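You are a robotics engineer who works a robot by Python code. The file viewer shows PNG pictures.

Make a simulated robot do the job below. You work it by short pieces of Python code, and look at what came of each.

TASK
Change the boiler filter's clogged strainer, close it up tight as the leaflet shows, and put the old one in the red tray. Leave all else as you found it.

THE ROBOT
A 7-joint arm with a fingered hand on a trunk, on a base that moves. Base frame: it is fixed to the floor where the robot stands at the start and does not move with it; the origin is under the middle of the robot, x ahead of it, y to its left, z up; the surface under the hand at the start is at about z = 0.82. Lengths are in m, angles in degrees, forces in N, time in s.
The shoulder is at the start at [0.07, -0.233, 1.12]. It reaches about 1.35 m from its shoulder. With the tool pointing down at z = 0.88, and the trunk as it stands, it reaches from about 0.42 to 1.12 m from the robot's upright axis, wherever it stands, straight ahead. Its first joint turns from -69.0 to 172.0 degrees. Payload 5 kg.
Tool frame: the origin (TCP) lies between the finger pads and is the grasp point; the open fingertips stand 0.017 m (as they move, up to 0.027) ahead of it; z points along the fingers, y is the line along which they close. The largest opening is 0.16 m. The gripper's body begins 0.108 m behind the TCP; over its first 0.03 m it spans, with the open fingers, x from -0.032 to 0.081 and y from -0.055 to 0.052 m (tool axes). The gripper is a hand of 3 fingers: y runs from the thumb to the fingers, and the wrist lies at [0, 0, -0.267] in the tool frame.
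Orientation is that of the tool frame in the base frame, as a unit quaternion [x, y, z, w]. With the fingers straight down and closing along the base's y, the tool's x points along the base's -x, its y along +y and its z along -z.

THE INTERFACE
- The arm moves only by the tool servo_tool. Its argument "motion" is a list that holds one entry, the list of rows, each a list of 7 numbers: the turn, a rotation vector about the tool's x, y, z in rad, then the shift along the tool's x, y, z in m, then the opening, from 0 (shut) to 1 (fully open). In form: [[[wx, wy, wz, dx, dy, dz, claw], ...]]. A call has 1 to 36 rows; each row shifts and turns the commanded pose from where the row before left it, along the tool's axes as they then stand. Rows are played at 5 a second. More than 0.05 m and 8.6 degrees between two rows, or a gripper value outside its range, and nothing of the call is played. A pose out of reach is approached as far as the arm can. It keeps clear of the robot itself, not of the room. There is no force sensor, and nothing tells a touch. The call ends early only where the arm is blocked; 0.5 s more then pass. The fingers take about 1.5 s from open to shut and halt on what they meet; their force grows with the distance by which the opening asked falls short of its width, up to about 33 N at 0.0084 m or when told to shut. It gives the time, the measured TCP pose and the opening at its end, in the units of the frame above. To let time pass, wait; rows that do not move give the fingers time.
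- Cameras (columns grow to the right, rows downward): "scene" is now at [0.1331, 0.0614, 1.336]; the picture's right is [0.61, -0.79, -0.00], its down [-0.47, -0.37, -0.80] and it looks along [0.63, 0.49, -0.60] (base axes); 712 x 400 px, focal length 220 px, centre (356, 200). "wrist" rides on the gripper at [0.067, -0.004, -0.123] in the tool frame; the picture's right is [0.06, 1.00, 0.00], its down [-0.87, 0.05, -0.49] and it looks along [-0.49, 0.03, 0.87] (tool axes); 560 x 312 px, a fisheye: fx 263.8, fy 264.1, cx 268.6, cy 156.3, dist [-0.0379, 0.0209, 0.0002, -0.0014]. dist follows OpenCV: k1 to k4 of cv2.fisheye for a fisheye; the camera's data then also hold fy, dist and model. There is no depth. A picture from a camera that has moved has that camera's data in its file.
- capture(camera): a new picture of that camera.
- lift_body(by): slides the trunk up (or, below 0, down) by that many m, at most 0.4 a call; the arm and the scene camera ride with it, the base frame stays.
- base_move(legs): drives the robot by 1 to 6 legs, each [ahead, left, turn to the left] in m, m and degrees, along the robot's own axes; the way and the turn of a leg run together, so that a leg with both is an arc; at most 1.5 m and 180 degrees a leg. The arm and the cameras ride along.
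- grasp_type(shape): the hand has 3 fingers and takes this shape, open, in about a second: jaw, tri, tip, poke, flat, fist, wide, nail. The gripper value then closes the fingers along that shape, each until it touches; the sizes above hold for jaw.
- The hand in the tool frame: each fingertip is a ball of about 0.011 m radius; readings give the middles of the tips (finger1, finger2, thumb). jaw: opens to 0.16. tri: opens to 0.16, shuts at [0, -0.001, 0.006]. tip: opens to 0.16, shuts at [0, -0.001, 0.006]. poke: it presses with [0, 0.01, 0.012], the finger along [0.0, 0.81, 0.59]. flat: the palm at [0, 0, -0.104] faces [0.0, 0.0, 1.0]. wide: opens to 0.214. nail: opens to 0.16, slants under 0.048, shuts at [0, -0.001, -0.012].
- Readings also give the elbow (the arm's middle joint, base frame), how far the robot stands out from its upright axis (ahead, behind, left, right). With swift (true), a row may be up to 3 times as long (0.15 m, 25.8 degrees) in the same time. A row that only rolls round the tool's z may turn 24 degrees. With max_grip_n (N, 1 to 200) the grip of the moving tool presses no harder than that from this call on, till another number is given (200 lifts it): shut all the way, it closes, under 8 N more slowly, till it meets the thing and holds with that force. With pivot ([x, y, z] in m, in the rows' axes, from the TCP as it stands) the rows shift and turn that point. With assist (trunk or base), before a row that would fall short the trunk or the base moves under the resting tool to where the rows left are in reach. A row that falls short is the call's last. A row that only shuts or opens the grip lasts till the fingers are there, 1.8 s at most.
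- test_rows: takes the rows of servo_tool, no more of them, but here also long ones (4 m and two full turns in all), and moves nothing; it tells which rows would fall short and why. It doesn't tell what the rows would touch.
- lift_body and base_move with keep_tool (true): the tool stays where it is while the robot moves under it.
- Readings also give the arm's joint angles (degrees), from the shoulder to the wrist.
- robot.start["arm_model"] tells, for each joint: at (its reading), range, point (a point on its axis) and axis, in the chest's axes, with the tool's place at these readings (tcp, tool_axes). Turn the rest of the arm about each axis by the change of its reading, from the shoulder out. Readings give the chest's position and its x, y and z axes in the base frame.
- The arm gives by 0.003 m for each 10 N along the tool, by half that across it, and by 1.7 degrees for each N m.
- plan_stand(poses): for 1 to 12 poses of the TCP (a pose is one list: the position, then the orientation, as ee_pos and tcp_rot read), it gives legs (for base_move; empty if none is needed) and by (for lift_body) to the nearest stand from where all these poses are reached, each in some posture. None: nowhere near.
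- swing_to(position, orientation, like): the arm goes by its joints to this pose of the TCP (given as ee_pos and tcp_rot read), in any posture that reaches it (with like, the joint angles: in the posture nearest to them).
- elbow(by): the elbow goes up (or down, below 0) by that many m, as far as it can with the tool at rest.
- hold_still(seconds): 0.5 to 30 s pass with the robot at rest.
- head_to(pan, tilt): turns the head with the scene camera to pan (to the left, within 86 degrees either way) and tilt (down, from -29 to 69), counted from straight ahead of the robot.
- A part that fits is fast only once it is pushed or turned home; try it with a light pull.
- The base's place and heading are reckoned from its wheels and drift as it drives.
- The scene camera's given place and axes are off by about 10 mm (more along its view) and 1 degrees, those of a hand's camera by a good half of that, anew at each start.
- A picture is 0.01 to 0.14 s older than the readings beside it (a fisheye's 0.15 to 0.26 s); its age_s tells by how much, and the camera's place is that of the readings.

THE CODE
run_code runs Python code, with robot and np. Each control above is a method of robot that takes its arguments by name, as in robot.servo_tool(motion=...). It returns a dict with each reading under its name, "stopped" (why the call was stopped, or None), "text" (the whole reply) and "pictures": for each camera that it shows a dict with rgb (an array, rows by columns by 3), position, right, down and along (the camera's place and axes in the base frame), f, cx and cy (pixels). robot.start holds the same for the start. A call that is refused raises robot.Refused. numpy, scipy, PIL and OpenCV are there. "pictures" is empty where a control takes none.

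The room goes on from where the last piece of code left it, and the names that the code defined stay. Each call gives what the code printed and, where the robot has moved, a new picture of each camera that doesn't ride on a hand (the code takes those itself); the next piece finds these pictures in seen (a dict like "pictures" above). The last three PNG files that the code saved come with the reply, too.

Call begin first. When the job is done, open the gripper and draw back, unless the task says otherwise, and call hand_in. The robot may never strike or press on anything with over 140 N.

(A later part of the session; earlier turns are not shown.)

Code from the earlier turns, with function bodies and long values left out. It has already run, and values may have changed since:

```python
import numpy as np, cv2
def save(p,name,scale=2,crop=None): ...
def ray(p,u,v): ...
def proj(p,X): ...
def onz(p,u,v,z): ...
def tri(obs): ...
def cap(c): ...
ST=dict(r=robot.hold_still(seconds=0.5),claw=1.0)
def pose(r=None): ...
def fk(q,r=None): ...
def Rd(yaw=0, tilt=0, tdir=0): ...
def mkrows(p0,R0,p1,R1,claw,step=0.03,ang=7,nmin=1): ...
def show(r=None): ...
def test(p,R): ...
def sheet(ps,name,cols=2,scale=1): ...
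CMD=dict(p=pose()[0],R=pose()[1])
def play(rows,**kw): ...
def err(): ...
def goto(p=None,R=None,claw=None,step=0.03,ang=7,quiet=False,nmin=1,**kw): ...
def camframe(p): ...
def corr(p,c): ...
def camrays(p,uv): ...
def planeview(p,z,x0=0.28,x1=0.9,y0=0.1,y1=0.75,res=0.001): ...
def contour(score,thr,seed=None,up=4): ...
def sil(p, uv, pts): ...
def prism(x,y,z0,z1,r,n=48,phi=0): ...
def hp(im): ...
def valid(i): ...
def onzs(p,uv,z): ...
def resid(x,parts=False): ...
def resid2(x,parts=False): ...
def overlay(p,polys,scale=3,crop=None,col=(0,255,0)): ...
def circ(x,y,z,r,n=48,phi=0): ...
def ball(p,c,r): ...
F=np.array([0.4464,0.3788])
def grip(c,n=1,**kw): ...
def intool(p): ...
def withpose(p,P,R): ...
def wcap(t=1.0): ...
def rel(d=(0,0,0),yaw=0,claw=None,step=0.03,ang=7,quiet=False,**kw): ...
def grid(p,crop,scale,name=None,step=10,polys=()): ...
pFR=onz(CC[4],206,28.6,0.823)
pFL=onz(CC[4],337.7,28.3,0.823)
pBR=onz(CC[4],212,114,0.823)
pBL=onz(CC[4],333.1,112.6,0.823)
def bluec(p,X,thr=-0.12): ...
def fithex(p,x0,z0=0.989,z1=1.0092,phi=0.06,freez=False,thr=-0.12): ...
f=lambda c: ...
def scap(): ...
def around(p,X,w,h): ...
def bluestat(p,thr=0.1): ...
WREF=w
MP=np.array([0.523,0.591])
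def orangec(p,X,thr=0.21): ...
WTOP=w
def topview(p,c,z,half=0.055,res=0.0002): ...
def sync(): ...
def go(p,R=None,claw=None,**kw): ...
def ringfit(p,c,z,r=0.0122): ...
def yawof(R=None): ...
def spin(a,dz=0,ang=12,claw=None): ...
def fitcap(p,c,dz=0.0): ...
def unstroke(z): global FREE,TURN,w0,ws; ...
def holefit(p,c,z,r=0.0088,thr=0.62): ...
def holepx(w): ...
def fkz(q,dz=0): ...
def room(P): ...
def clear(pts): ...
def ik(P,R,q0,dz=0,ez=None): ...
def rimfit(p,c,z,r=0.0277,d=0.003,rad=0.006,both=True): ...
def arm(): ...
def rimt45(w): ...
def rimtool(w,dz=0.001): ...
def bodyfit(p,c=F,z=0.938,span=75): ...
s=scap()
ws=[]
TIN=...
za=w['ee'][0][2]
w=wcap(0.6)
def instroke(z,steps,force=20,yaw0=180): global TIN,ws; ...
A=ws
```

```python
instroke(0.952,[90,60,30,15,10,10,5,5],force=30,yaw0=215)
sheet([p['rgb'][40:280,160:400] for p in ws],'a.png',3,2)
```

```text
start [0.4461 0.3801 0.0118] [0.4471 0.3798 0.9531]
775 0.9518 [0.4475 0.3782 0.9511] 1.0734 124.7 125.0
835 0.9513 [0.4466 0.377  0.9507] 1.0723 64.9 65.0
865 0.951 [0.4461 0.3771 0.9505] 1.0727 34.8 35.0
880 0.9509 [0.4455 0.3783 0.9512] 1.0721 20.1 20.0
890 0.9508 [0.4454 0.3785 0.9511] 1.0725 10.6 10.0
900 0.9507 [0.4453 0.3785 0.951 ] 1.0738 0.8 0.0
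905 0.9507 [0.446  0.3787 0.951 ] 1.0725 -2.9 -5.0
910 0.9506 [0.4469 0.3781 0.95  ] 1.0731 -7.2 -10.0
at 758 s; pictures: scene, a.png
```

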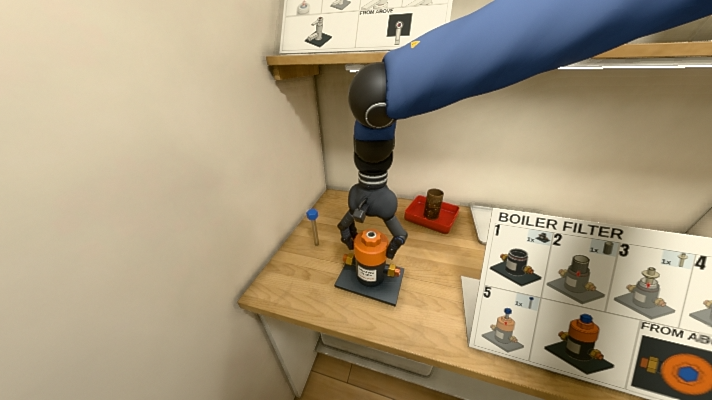

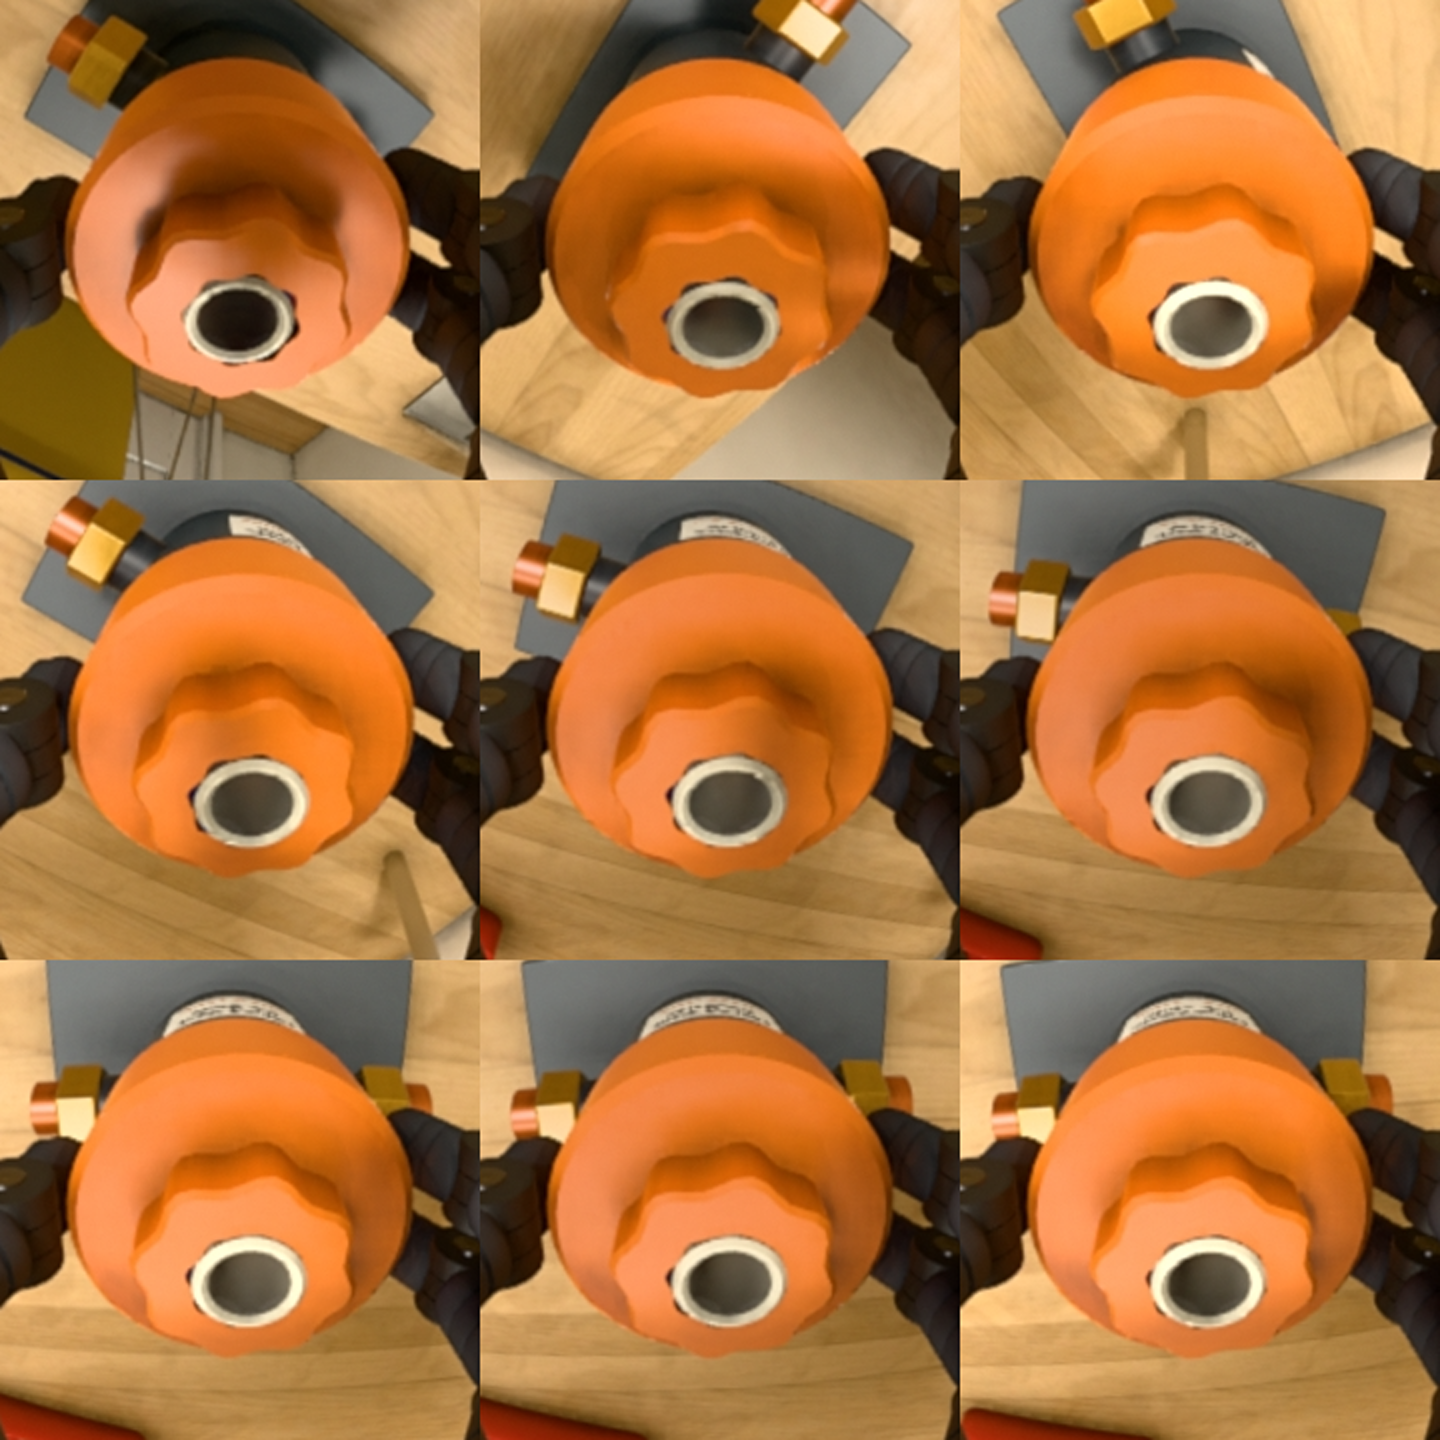

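```python
spin(2.3,0,1.2);show()
play([[0,0,0,0,0,0,c] for c in(0.5,0.55,0.62,0.72,0.72)])
sync();rel([0,0,0.09],step=0.015)
go([*F,1.04],Rd(3.7),0.8);w=wcap();WTOP2=w
print(ringfit(w,F,0.989),fitcap(w,F),'before',ringfit(WTOP,F,0.989),fitcap(WTOP,F))
sheet([topview(p,F,0.987) for p in(WTOP,w)],'a.png',2,1.3)
def pl(p):
    im=topview(p,F,0.825,0.11,0.0003)
    for X in(pFR,pFL,pBL,pBR): cv2.drawMarker(im,(int((F[1]-X[1]+0.11)/0.0003),int((F[0]-X[0]+0.11)/0.0003)),(0,255,0),cv2.MARKER_CROSS,12,1)
    return im
sheet([pl(WTOP),pl(w)],'b.png',2,1)
```

```text
t 759.0 p [0.447  0.378  0.9499] yaw -6.4 z [ 0.0002  0.004  -1.    ] gap 0.0751 q [128.7, 7.0, -107.2, 116.6, -61.4, 28.6, 117.7] elb [0.4127, -0.0322, 1.4631]
t 763.4 p [0.4475 0.3791 1.0398] yaw -7.8 z [ 0.0004  0.006  -1.    ] gap 0.1132 q [134.4, 8.5, -104.1, 113.5, -64.3, 37.1, 116.0] elb [0.3758, -0.0444, 1.5055]
   err mm [-0.4  0.6  0.8] deg [ 0.11 -0.01 -0.  ]
t 764.2 p [0.4475 0.3785 1.04  ] yaw 3.9 z [-0.0019 -0.0021 -1.    ] gap 0.1271 q [135.6, 8.2, -105.3, 113.5, -63.0, 37.8, 104.6] elb [0.3697, -0.0425, 1.5149]
   err mm [ 1.1 -0.3  0. ] deg [-0.12  0.11  0.2 ]
[0.4469 0.3803 0.0122] (array([ 0.4491,  0.3818, -0.0043]), np.float64(1.87)) before [0.4463 0.3785 0.012 ] (array([ 0.4468,  0.3796, -0.0011]), np.float64(0.24))
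at 765 s; pictures: scene, a.png, b.png
```

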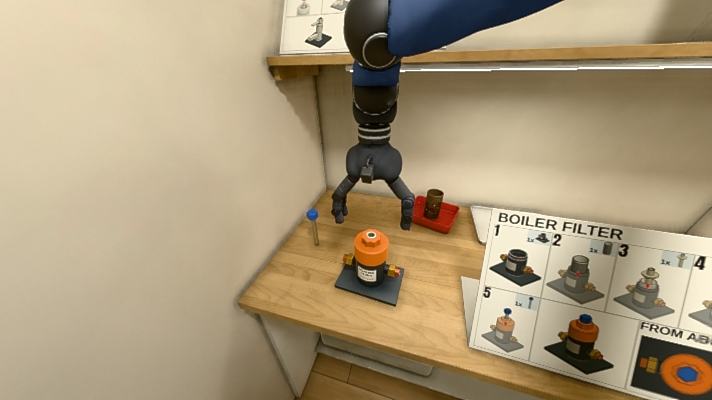

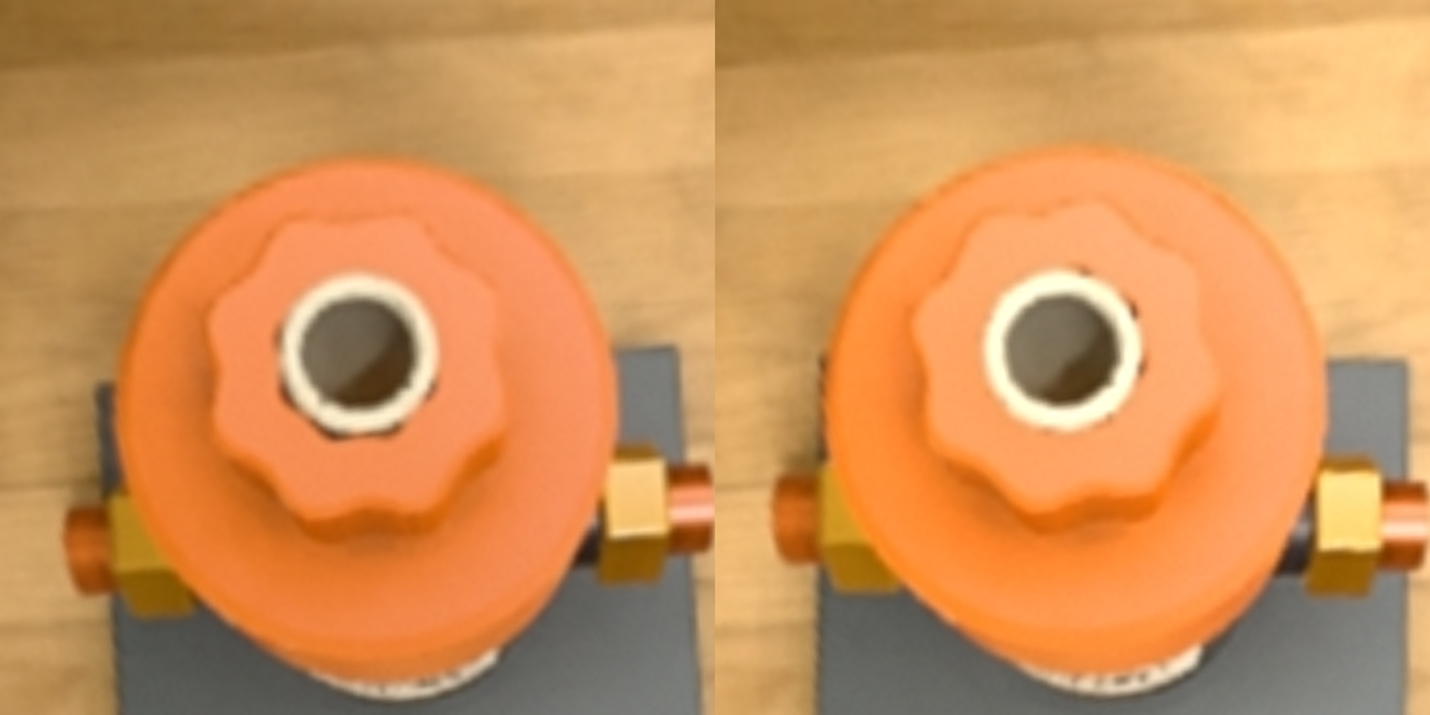

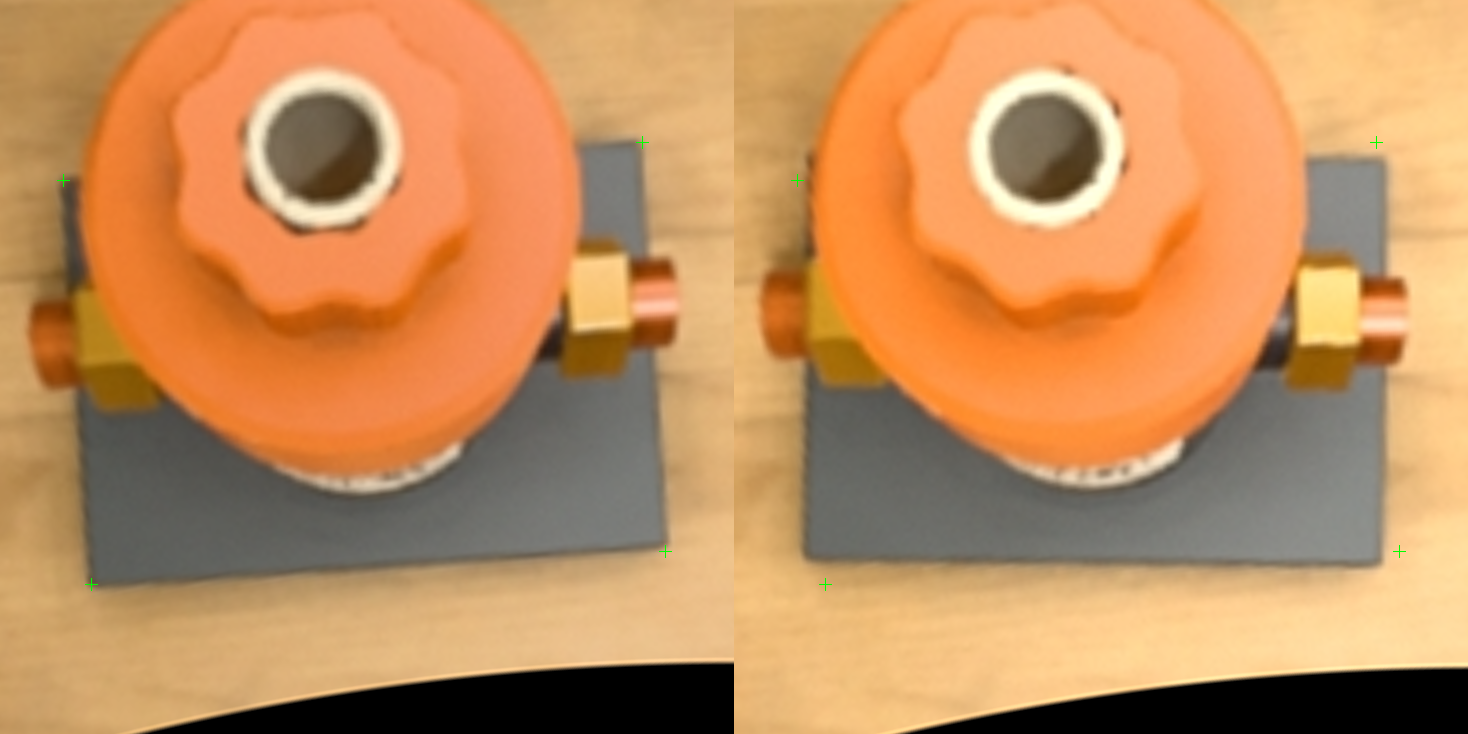

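```python
go([0.34,0.375,1.05],Rd(3.7,20),0.6);go([0.342,0.3777,0.9456],Rd(3.7,20));w=wcap()
a=grid(w,(200,150,340,300),5,None,polys=[circ(*F,0.925,0.0438),circ(*F,0.989,0.0117)])
b=grid(WREF,(200,150,340,300),5,None,polys=[circ(*F,0.925,0.0438),circ(*F,0.989,0.0117)])
save(np.hstack([a,b]),'a.png',1)
go([0.34,0.375,1.05],Rd(3.7,20))
go([0.45,0.52,1.05],Rd(-1),0.35,step=0.025)
go([*MP,1.02],Rd(-1),step=0.02);arm()
go([*MP,0.99],Rd(-1),step=0.012);w=wcap();hx=fithex(w,MP,0.9365,0.9567,0,thr=0.0);print(hx,w['ee'][0])
sync();rel([*(hx[0][:2]-w['ee'][0][:2]),0.953-w['ee'][0][2]],step=0.008)
w0=wcap();hx=fithex(w0,MP,0.9365,0.9567,0,thr=0.05);print(hx,w0['ee'][0],fithex(w0,MP,0.9365,0.9567,0,freez=True,thr=0.05))
save(w0,'b.png',3,(150,40,410,240))
```

```text
t 766.5 p [0.341  0.3731 1.0495] yaw 3.9 z [ 0.3392  0.0012 -0.9407] gap 0.0911 q [144.3, 4.7, -95.1, 131.9, -64.5, 23.6, 127.3] elb [0.2992, -0.0079, 1.5747]
   err mm [ 1.  -1.9 -0.5] deg [0.06 0.17 0.04]
t 767.8 p [0.3401 0.3768 0.9471] yaw 3.9 z [ 0.343  -0.001  -0.9393] gap 0.0953 q [137.8, -1.4, -100.3, 135.4, -62.8, 11.8, 133.5] elb [0.3495, 0.0522, 1.5306]
   err mm [-1.9 -0.9  1.5] deg [-0.03 -0.06 -0.1 ]
t 770.0 p [0.3403 0.3762 1.051 ] yaw 3.9 z [ 0.341   0.0012 -0.94  ] gap 0.0953 q [144.5, 4.6, -95.2, 131.8, -64.3, 23.4, 127.4] elb [0.2976, -0.0086, 1.576]
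   err mm [0.3 1.2 1. ] deg [0.06 0.06 0.04]
t 772.1 p [0.4497 0.5207 1.0482] yaw -0.9 z [ 0.006 -0.004 -1.   ] gap 0.0545 q [135.4, -6.0, -103.5, 98.7, -63.5, 41.2, 110.0] elb [0.361, 0.0966, 1.5093]
   err mm [-0.3  0.7 -1.8] deg [-0.23 -0.34  0.08]
t 774.3 p [0.5238 0.5907 1.0187] yaw -1.0 z [-0.006   0.0001 -1.    ] gap 0.0545 q [132.0, -14.6, -109.5, 83.0, -63.2, 44.0, 102.1] elb [0.3745, 0.176, 1.4683]
   err mm [ 0.8 -0.3 -1.3] deg [ 0.    0.34 -0.03]
   clear {'shelf': 0.06, 'back': 0.329, 'left': 0.072, 'leaf': 0.318}
t 775.3 p [0.522  0.5921 0.9894] yaw -0.8 z [ 0.002  0.004 -1.   ] gap 0.0545 q [130.3, -14.7, -109.9, 84.5, -61.8, 41.2, 103.8] elb [0.3828, 0.1755, 1.4552]
   err mm [-1.   1.1 -0.6] deg [ 0.23 -0.12  0.2 ]
(array([ 0.5225,  0.59  , -0.0079,  0.    ]), np.float64(0.2894083001365897)) [0.5218 0.592  0.9897]
t 777.8 p [0.5229 0.5906 0.9536] yaw -0.8 z [ 0.002  0.004 -1.   ] gap 0.0545 q [128.2, -14.7, -111.1, 86.1, -60.1, 38.4, 105.4] elb [0.3978, 0.1759, 1.4367]
   err mm [0.4 0.6 0.6] deg [0. 0. 0.]
(array([ 0.5235,  0.5919, -0.0115,  0.    ]), np.float64(0.3887082203409471)) [0.523  0.5906 0.9536] (array([ 0.5243,  0.592 , -0.004 , -0.0015]), np.float64(0.30163381099837155))
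at 779 s; pictures: scene, a.png, b.png
```

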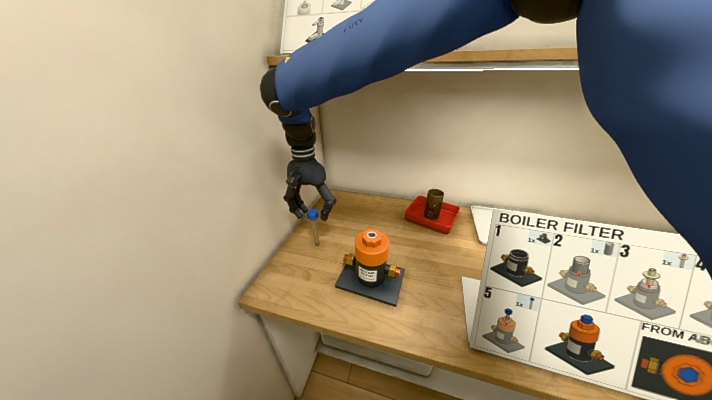

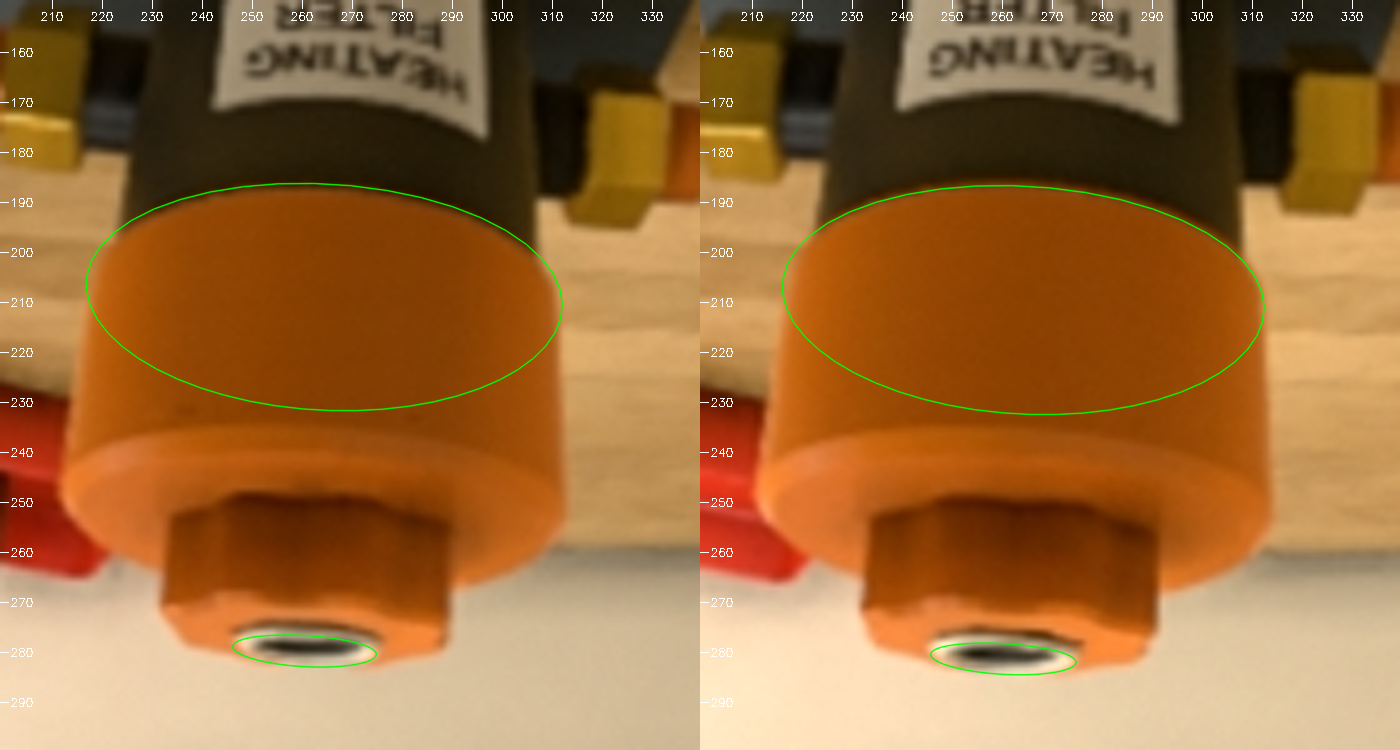

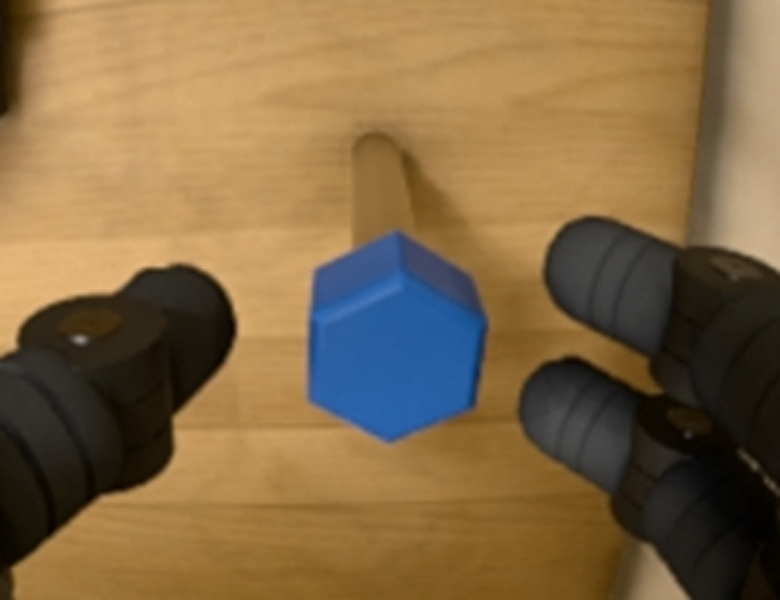

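```python
sync();rel([0.0006,0.0005,-0.001],quiet=True)
play([[0,0,0,0,0,0,c] for c in(0.3,0.26,0.23,0.2,0.17,0.14,0.11,0.08,0.04,0.0,0.0)],max_grip_n=7)
grip(0,1,max_grip_n=14);w1=wcap();print(bluestat(w1),ST['r']['fingertips'],w1['ee'][0]);ZG=w1['ee'][0][2]
sync();rel([0,0,0.02],step=0.004);w2=wcap(0.6);print(bluestat(w2))
go([0.50,0.56,1.14],Rd(-1),step=0.018);arm()
F2=np.array([0.4469,0.3797])
go([*F2,1.138],Rd(-1),step=0.018)
w=wcap();s=scap();P=w['ee'][0];print(P);hx=fithex(w,P[:2],P[2]-0.017,P[2]+0.003,0,thr=0.1);print(hx)
grid(s,around(s,[*F,1.05],30,60),10,'b.png',polys=[circ(*hx[0][:2],P[2]-0.133,0.007),circ(*F2,0.989,0.0117)])
grid(w,(235,55,315,145),11,'a.png',10,polys=[circ(*hx[0][:2],P[2]-0.133,0.007),circ(*F2,0.989,0.0087)])
```

```text
(np.float64(282.57), np.float64(152.41), np.int64(3342)) [[0.0152, 0.0242, 0.0071], [-0.015, 0.0243, 0.0061], [0.0, -0.0234, 0.0045]] [0.5237 0.5892 0.9523]
t 786.1 p [0.5248 0.5916 0.9721] yaw -0.8 z [ 0.002  0.004 -1.   ] gap 0.026 q [129.2, -14.7, -110.6, 85.1, -61.0, 39.8, 104.4] elb [0.3869, 0.1754, 1.4472]
   err mm [ 1.1  2.4 -0.2] deg [0. 0. 0.]
(np.float64(282.26), np.float64(152.15), np.int64(3317))
t 789.2 p [0.5013 0.5582 1.142 ] yaw -1.4 z [ 0.004 -0.002 -1.   ] gap 0.0263 q [141.3, -10.9, -107.4, 83.1, -67.5, 52.7, 98.4] elb [0.3137, 0.1423, 1.537]
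   err mm [ 1.3 -1.8  2. ] deg [-0.12 -0.23 -0.38]
   clear {'shelf': 0.082, 'back': 0.356, 'left': 0.1, 'leaf': 0.379}
t 792.0 p [0.4447 0.3799 1.1346] yaw -0.9 z [-0.    -0.002 -1.   ] gap 0.0263 q [141.9, 8.5, -103.4, 108.1, -67.1, 46.8, 104.1] elb [0.3196, -0.0434, 1.5542]
   err mm [-2.2  0.2 -3.4] deg [-0.11  0.    0.08]
[0.4442 0.3798 1.1352]
(array([ 0.4439,  0.382 , -0.0007,  0.    ]), np.float64(0.8339939216436619))
at 793 s; pictures: scene, b.png, a.png
```

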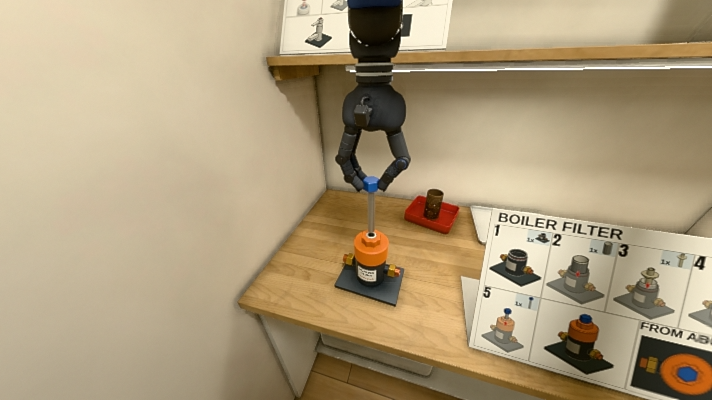

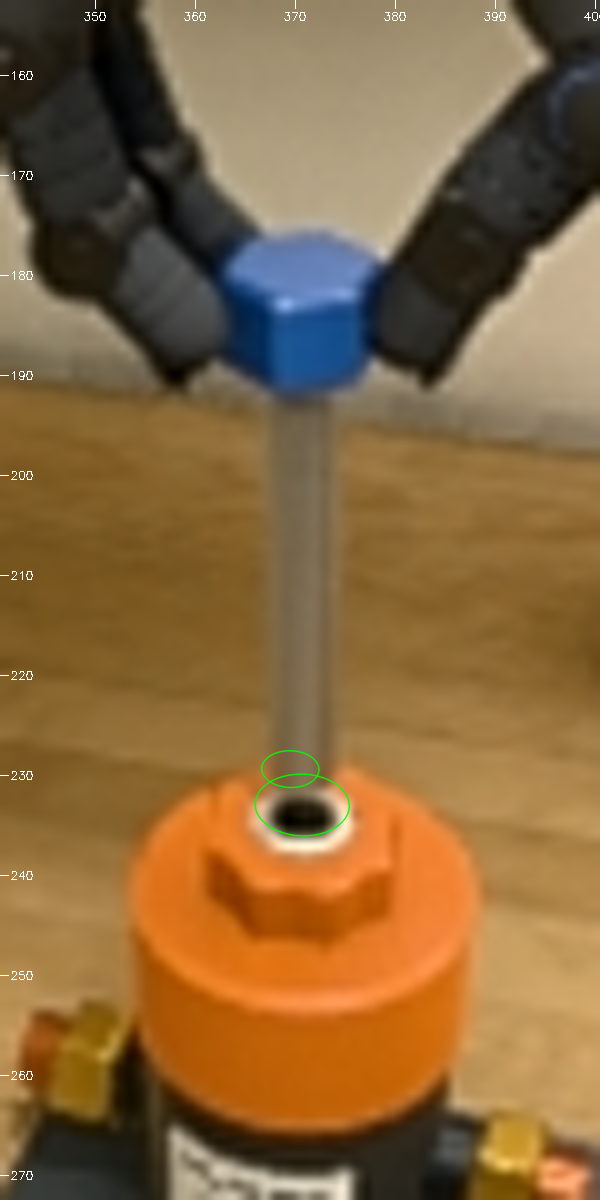

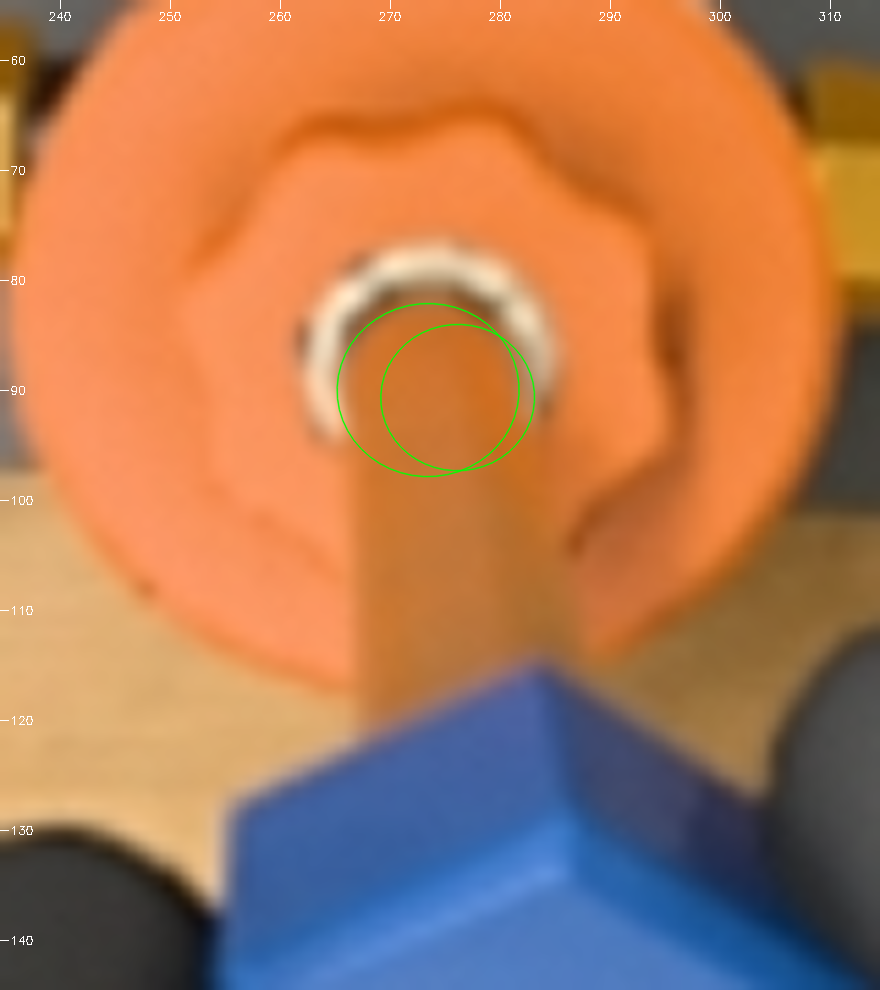

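```python
tp=onz(w,273.3,89.1,P[2]-0.133);ho=onz(w,273.6,87.6,0.989);print(tp,ho,ho-tp)
sync();rel([*(ho-tp)[:2],-0.008],step=0.002);w=wcap();s=scap();P=w['ee'][0];print(P)
tp=onz(w,273.3,89.1,P[2]-0.133)
grid(w,(250,65,300,110),16,'a.png',10,polys=[circ(*tp[:2],0.989,0.0087),circ(*tp[:2],0.989,0.0117)])
grid(s,around(s,[*F,1.0],20,25),16,'b.png')
```

```text
[0.4423 0.3791 1.0022] [0.4442 0.3798 0.989 ] [ 0.0019  0.0006 -0.0132]
t 794.9 p [0.4468 0.3809 1.128 ] yaw -0.9 z [-0.002 -0.002 -1.   ] gap 0.0263 q [141.6, 8.4, -103.8, 108.3, -66.5, 46.3, 104.5] elb [0.3234, -0.0485, 1.5522]
   err mm [0.7 0.5 0.8] deg [0. 0. 0.]
[0.4468 0.3808 1.128 ]
at 796 s; pictures: scene, a.png, b.png
```

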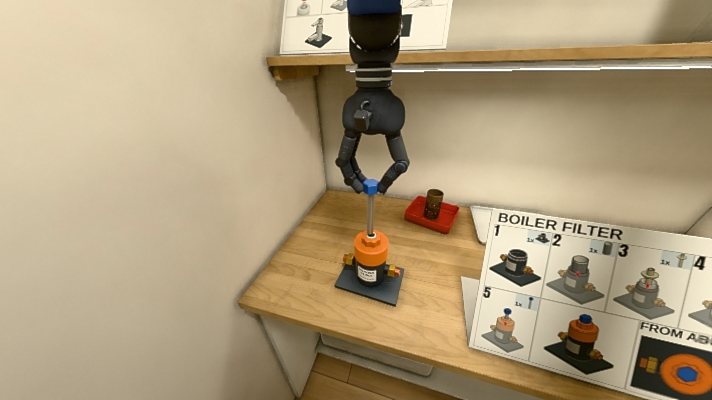

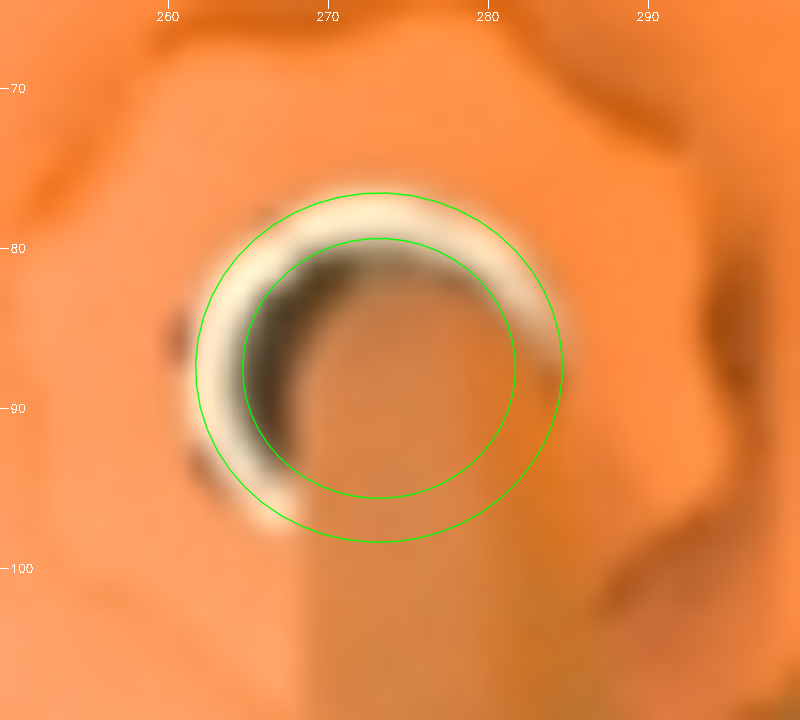

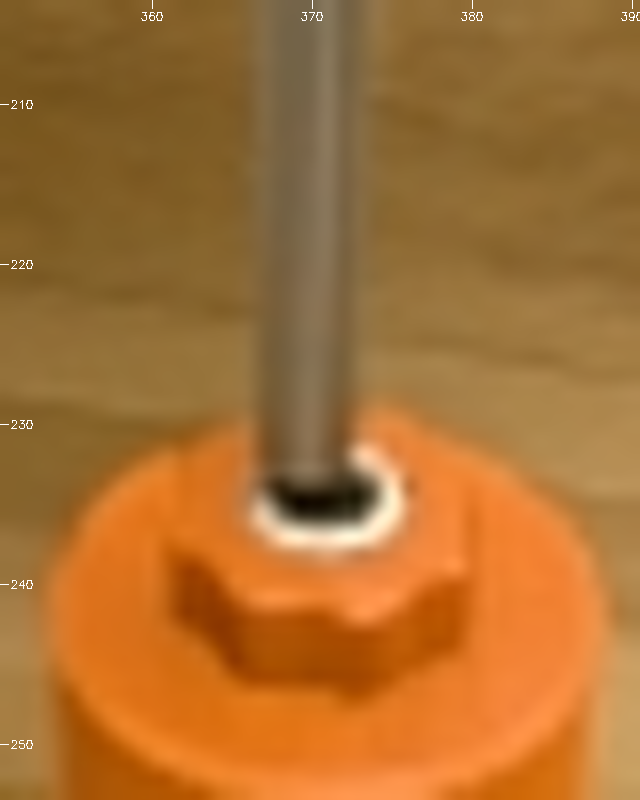

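```python
sync();rel([0,-0.0018,-0.003],step=0.001);w=wcap();s=scap();P=w['ee'][0];print(P,bluestat(w))
grid(w,(250,65,300,110),16,'a.png',10)
grid(s,around(s,[*F,1.0],20,25),16,'b.png')
```

```text
t 796.9 p [0.446  0.3808 1.1252] yaw -0.9 z [-0.002 -0.002 -1.   ] gap 0.0246 q [141.4, 8.4, -103.7, 108.5, -66.4, 46.1, 104.7] elb [0.3227, -0.0468, 1.5527]
   err mm [-0.8  1.8  0.2] deg [0. 0. 0.]
[0.4461 0.3808 1.1253] (np.float64(281.96), np.float64(151.69), np.int64(3295))
at 798 s; pictures: scene, a.png, b.png
```

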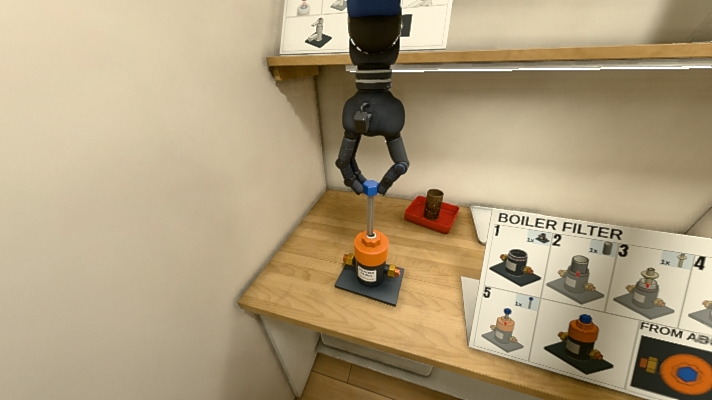

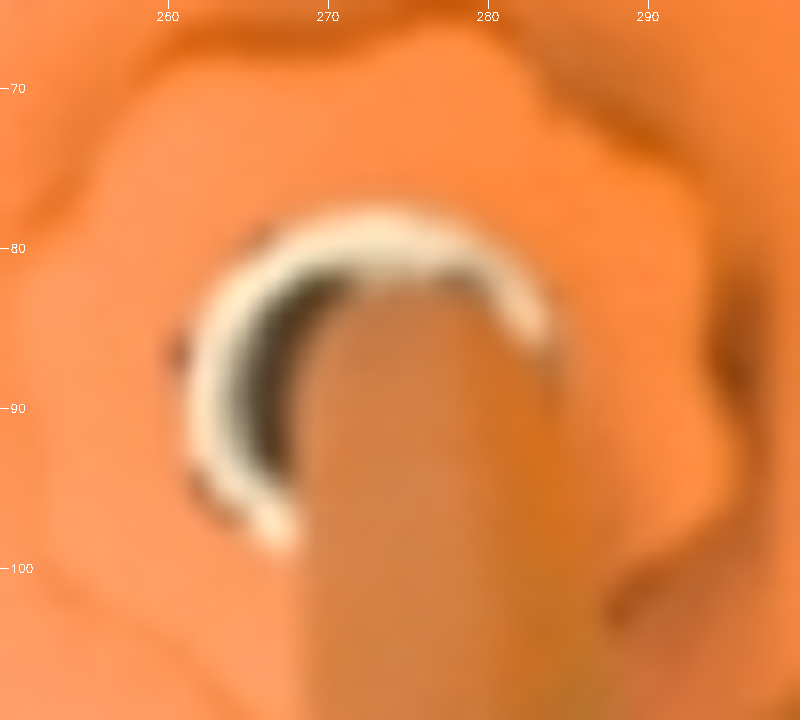

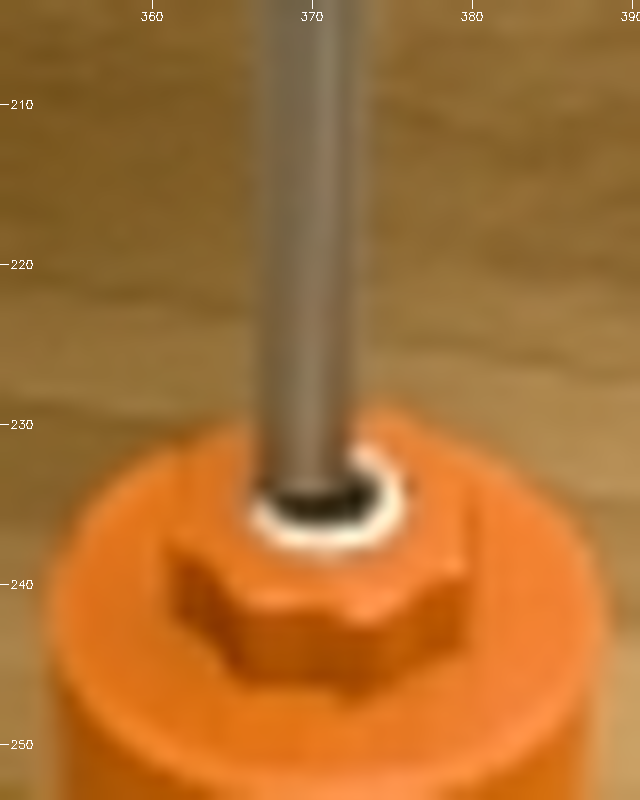

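```python
rel([0.0004,-0.0017,0],step=0.001);w=wcap();s=scap();P=w['ee'][0];print(P,bluestat(w))
grid(w,(250,65,300,110),16,'a.png',10)
grid(s,around(s,[*F,1.0],20,25),16,'b.png')
```

```text
t 798.6 p [0.447  0.3792 1.1249] yaw -0.9 z [-0.002 -0.002 -1.   ] gap 0.0246 q [141.4, 8.6, -103.7, 108.7, -66.4, 46.0, 104.8] elb [0.3229, -0.0469, 1.5522]
   err mm [-0.2  1.9 -0.1] deg [0. 0. 0.]
[0.4471 0.3795 1.1248] (np.float64(281.94), np.float64(151.67), np.int64(3302))
at 800 s; pictures: scene, a.png, b.png
```

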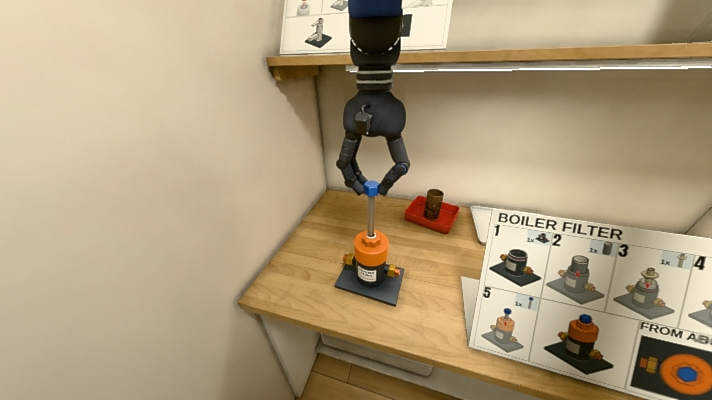

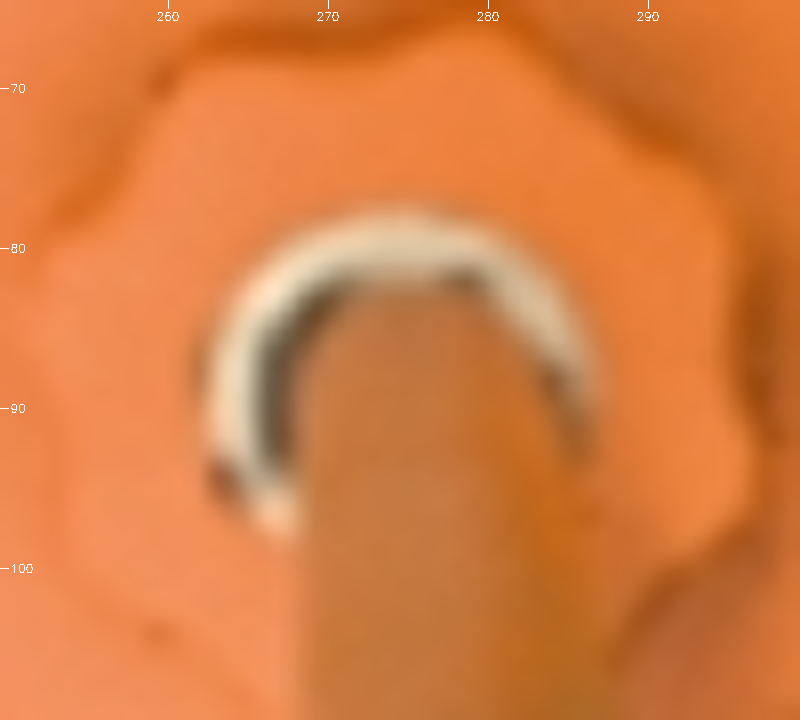

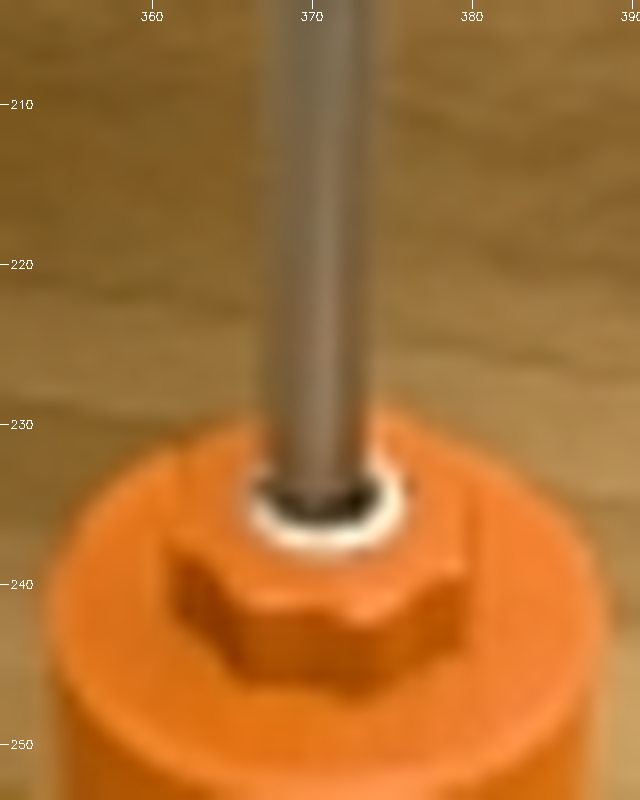

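```python
rel([0.0006,-0.0004,-0.001],quiet=True);ws=[]
for dz in(-0.004,-0.004):
    rel([0,0,dz],step=0.001,quiet=True);w=wcap(0.6);ws.append(w);print(round(CMD['p'][2],4),w['ee'][0],bluestat(w))
s=scap()
sheet([p['rgb'][65:195,235:325] for p in ws],'a.png',2,5)
grid(s,around(s,[*F,1.0],20,25),16,'b.png')
```

```text
1.12 [0.4483 0.3783 1.1202] (np.float64(281.98), np.float64(151.69), np.int64(3294))
1.116 [0.4475 0.3769 1.1168] (np.float64(281.97), np.float64(151.67), np.int64(3282))
at 804 s; pictures: scene, a.png, b.png
```

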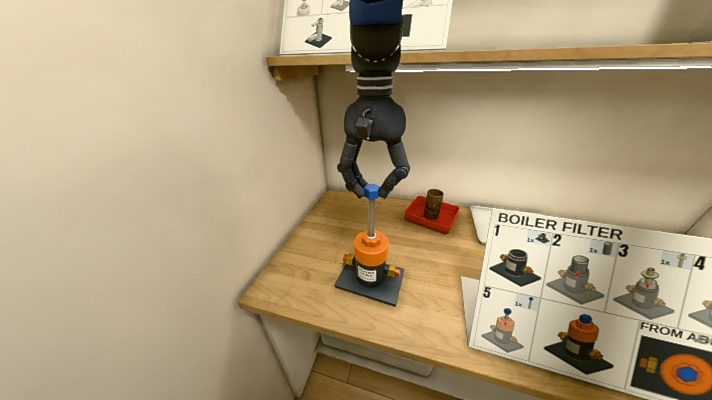

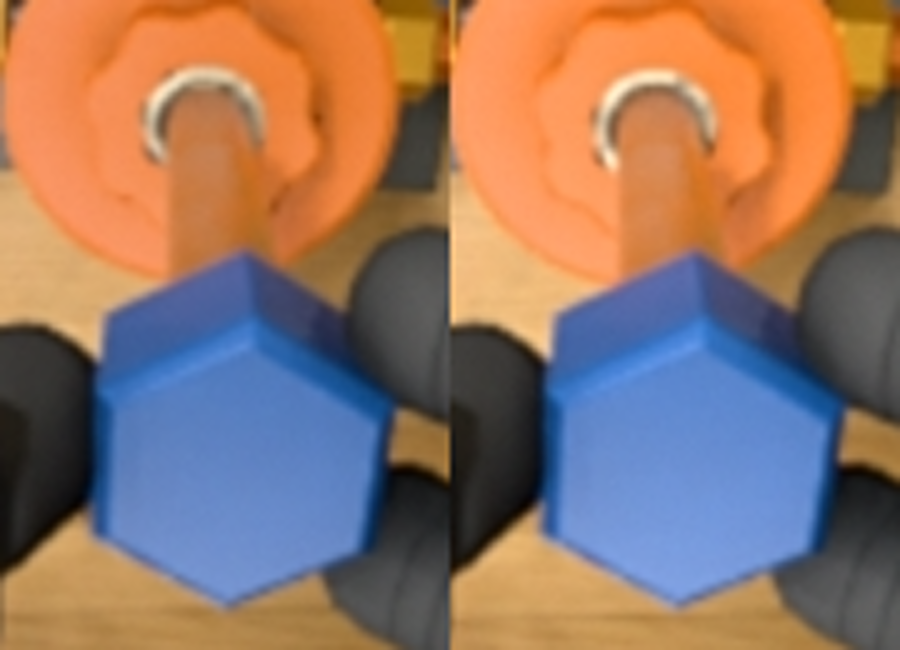

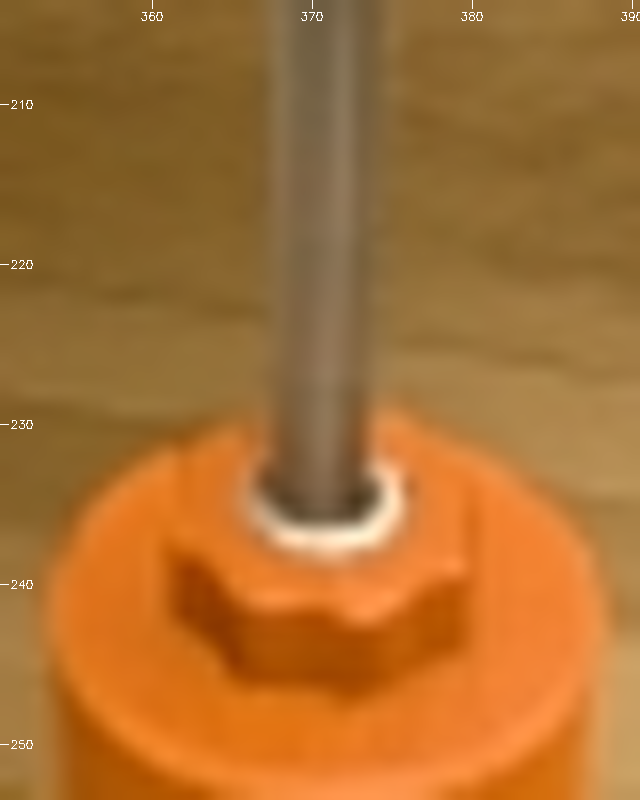

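```python
ws=[]
for d in([-0.0005,0,-0.035],[-0.0005,0,-0.035],[-0.0003,0,-0.034]):
    rel(d,step=0.005,quiet=True);w=wcap(0.6);ws.append(w);print(round(CMD['p'][2],4),w['ee'][0],bluestat(w))
    if abs(bluestat(w)[1]-151.7)>1.5: break
else:
  for dz in(-0.003,-0.002,-0.002,-0.002):
    rel([0,0,dz],step=0.001,quiet=True);w=wcap(0.6);ws.append(w);print(round(CMD['p'][2],4),w['ee'][0],w['raw']['position'][2],bluestat(w))
s=scap()
sheet([p['rgb'][65:195,225:335] for p in ws],'a.png',4,3)
grid(s,around(s,[*F,0.98],30,35),12,'b.png')
```

```text
1.081 [0.4465 0.3781 1.0808] (np.float64(282.29), np.float64(152.72), np.int64(3247))
1.046 [0.4466 0.379  1.0458] (np.float64(282.15), np.float64(153.03), np.int64(3203))
1.012 [0.4458 0.3776 1.0135] (np.float64(282.75), np.float64(153.55), np.int64(3200))
at 812 s; pictures: scene, a.png, b.png
```

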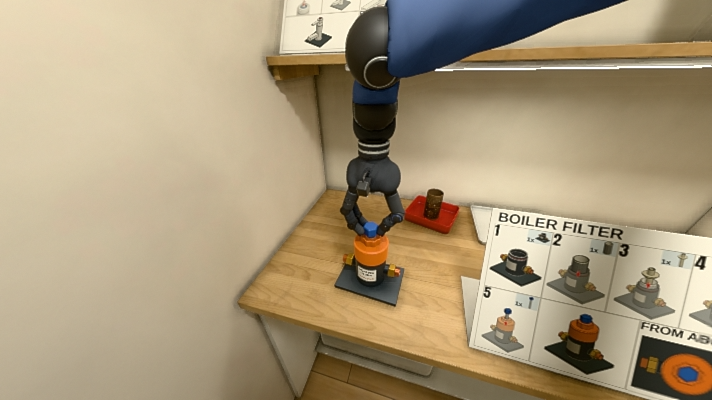

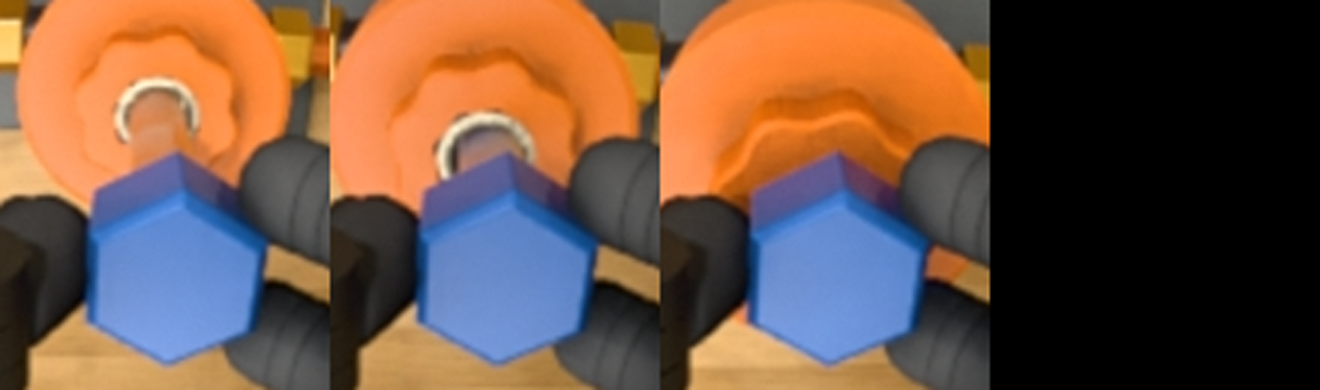

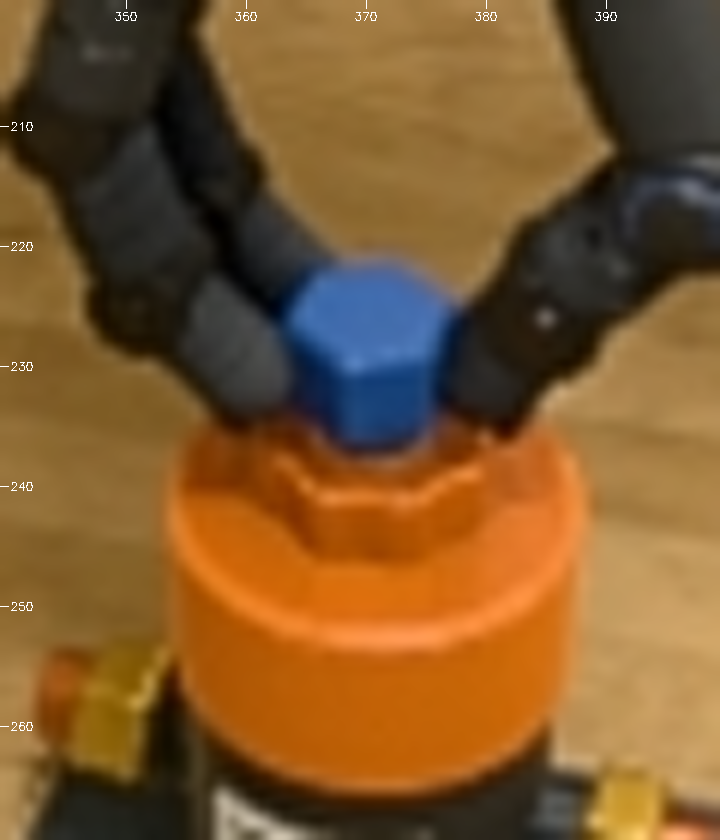

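```python
ws=[]
for dz in(-0.004,-0.002,-0.002,-0.002):
    rel([0,0,dz],step=0.001,quiet=True);w=wcap(0.6);ws.append(w);print(round(CMD['p'][2],4),w['ee'][0],w['raw']['position'][2],bluestat(w))
s=scap()
sheet([p['rgb'][65:195,225:335] for p in ws],'a.png',4,3)
grid(s,around(s,[*F,0.98],30,35),12,'b.png')
```

```text
1.008 [0.4463 0.3781 1.0092] 1.1317 (np.float64(282.58), np.float64(153.55), np.int64(3181))
1.006 [0.4456 0.3766 1.0059] 1.1277 (np.float64(282.38), np.float64(153.71), np.int64(3197))
1.004 [0.4457 0.3766 1.0054] 1.1272 (np.float64(282.29), np.float64(153.9), np.int64(3225))
1.002 [0.447  0.3773 1.0044] 1.128 (np.float64(282.18), np.float64(154.01), np.int64(3234))
at 818 s; pictures: scene, a.png, b.png
```

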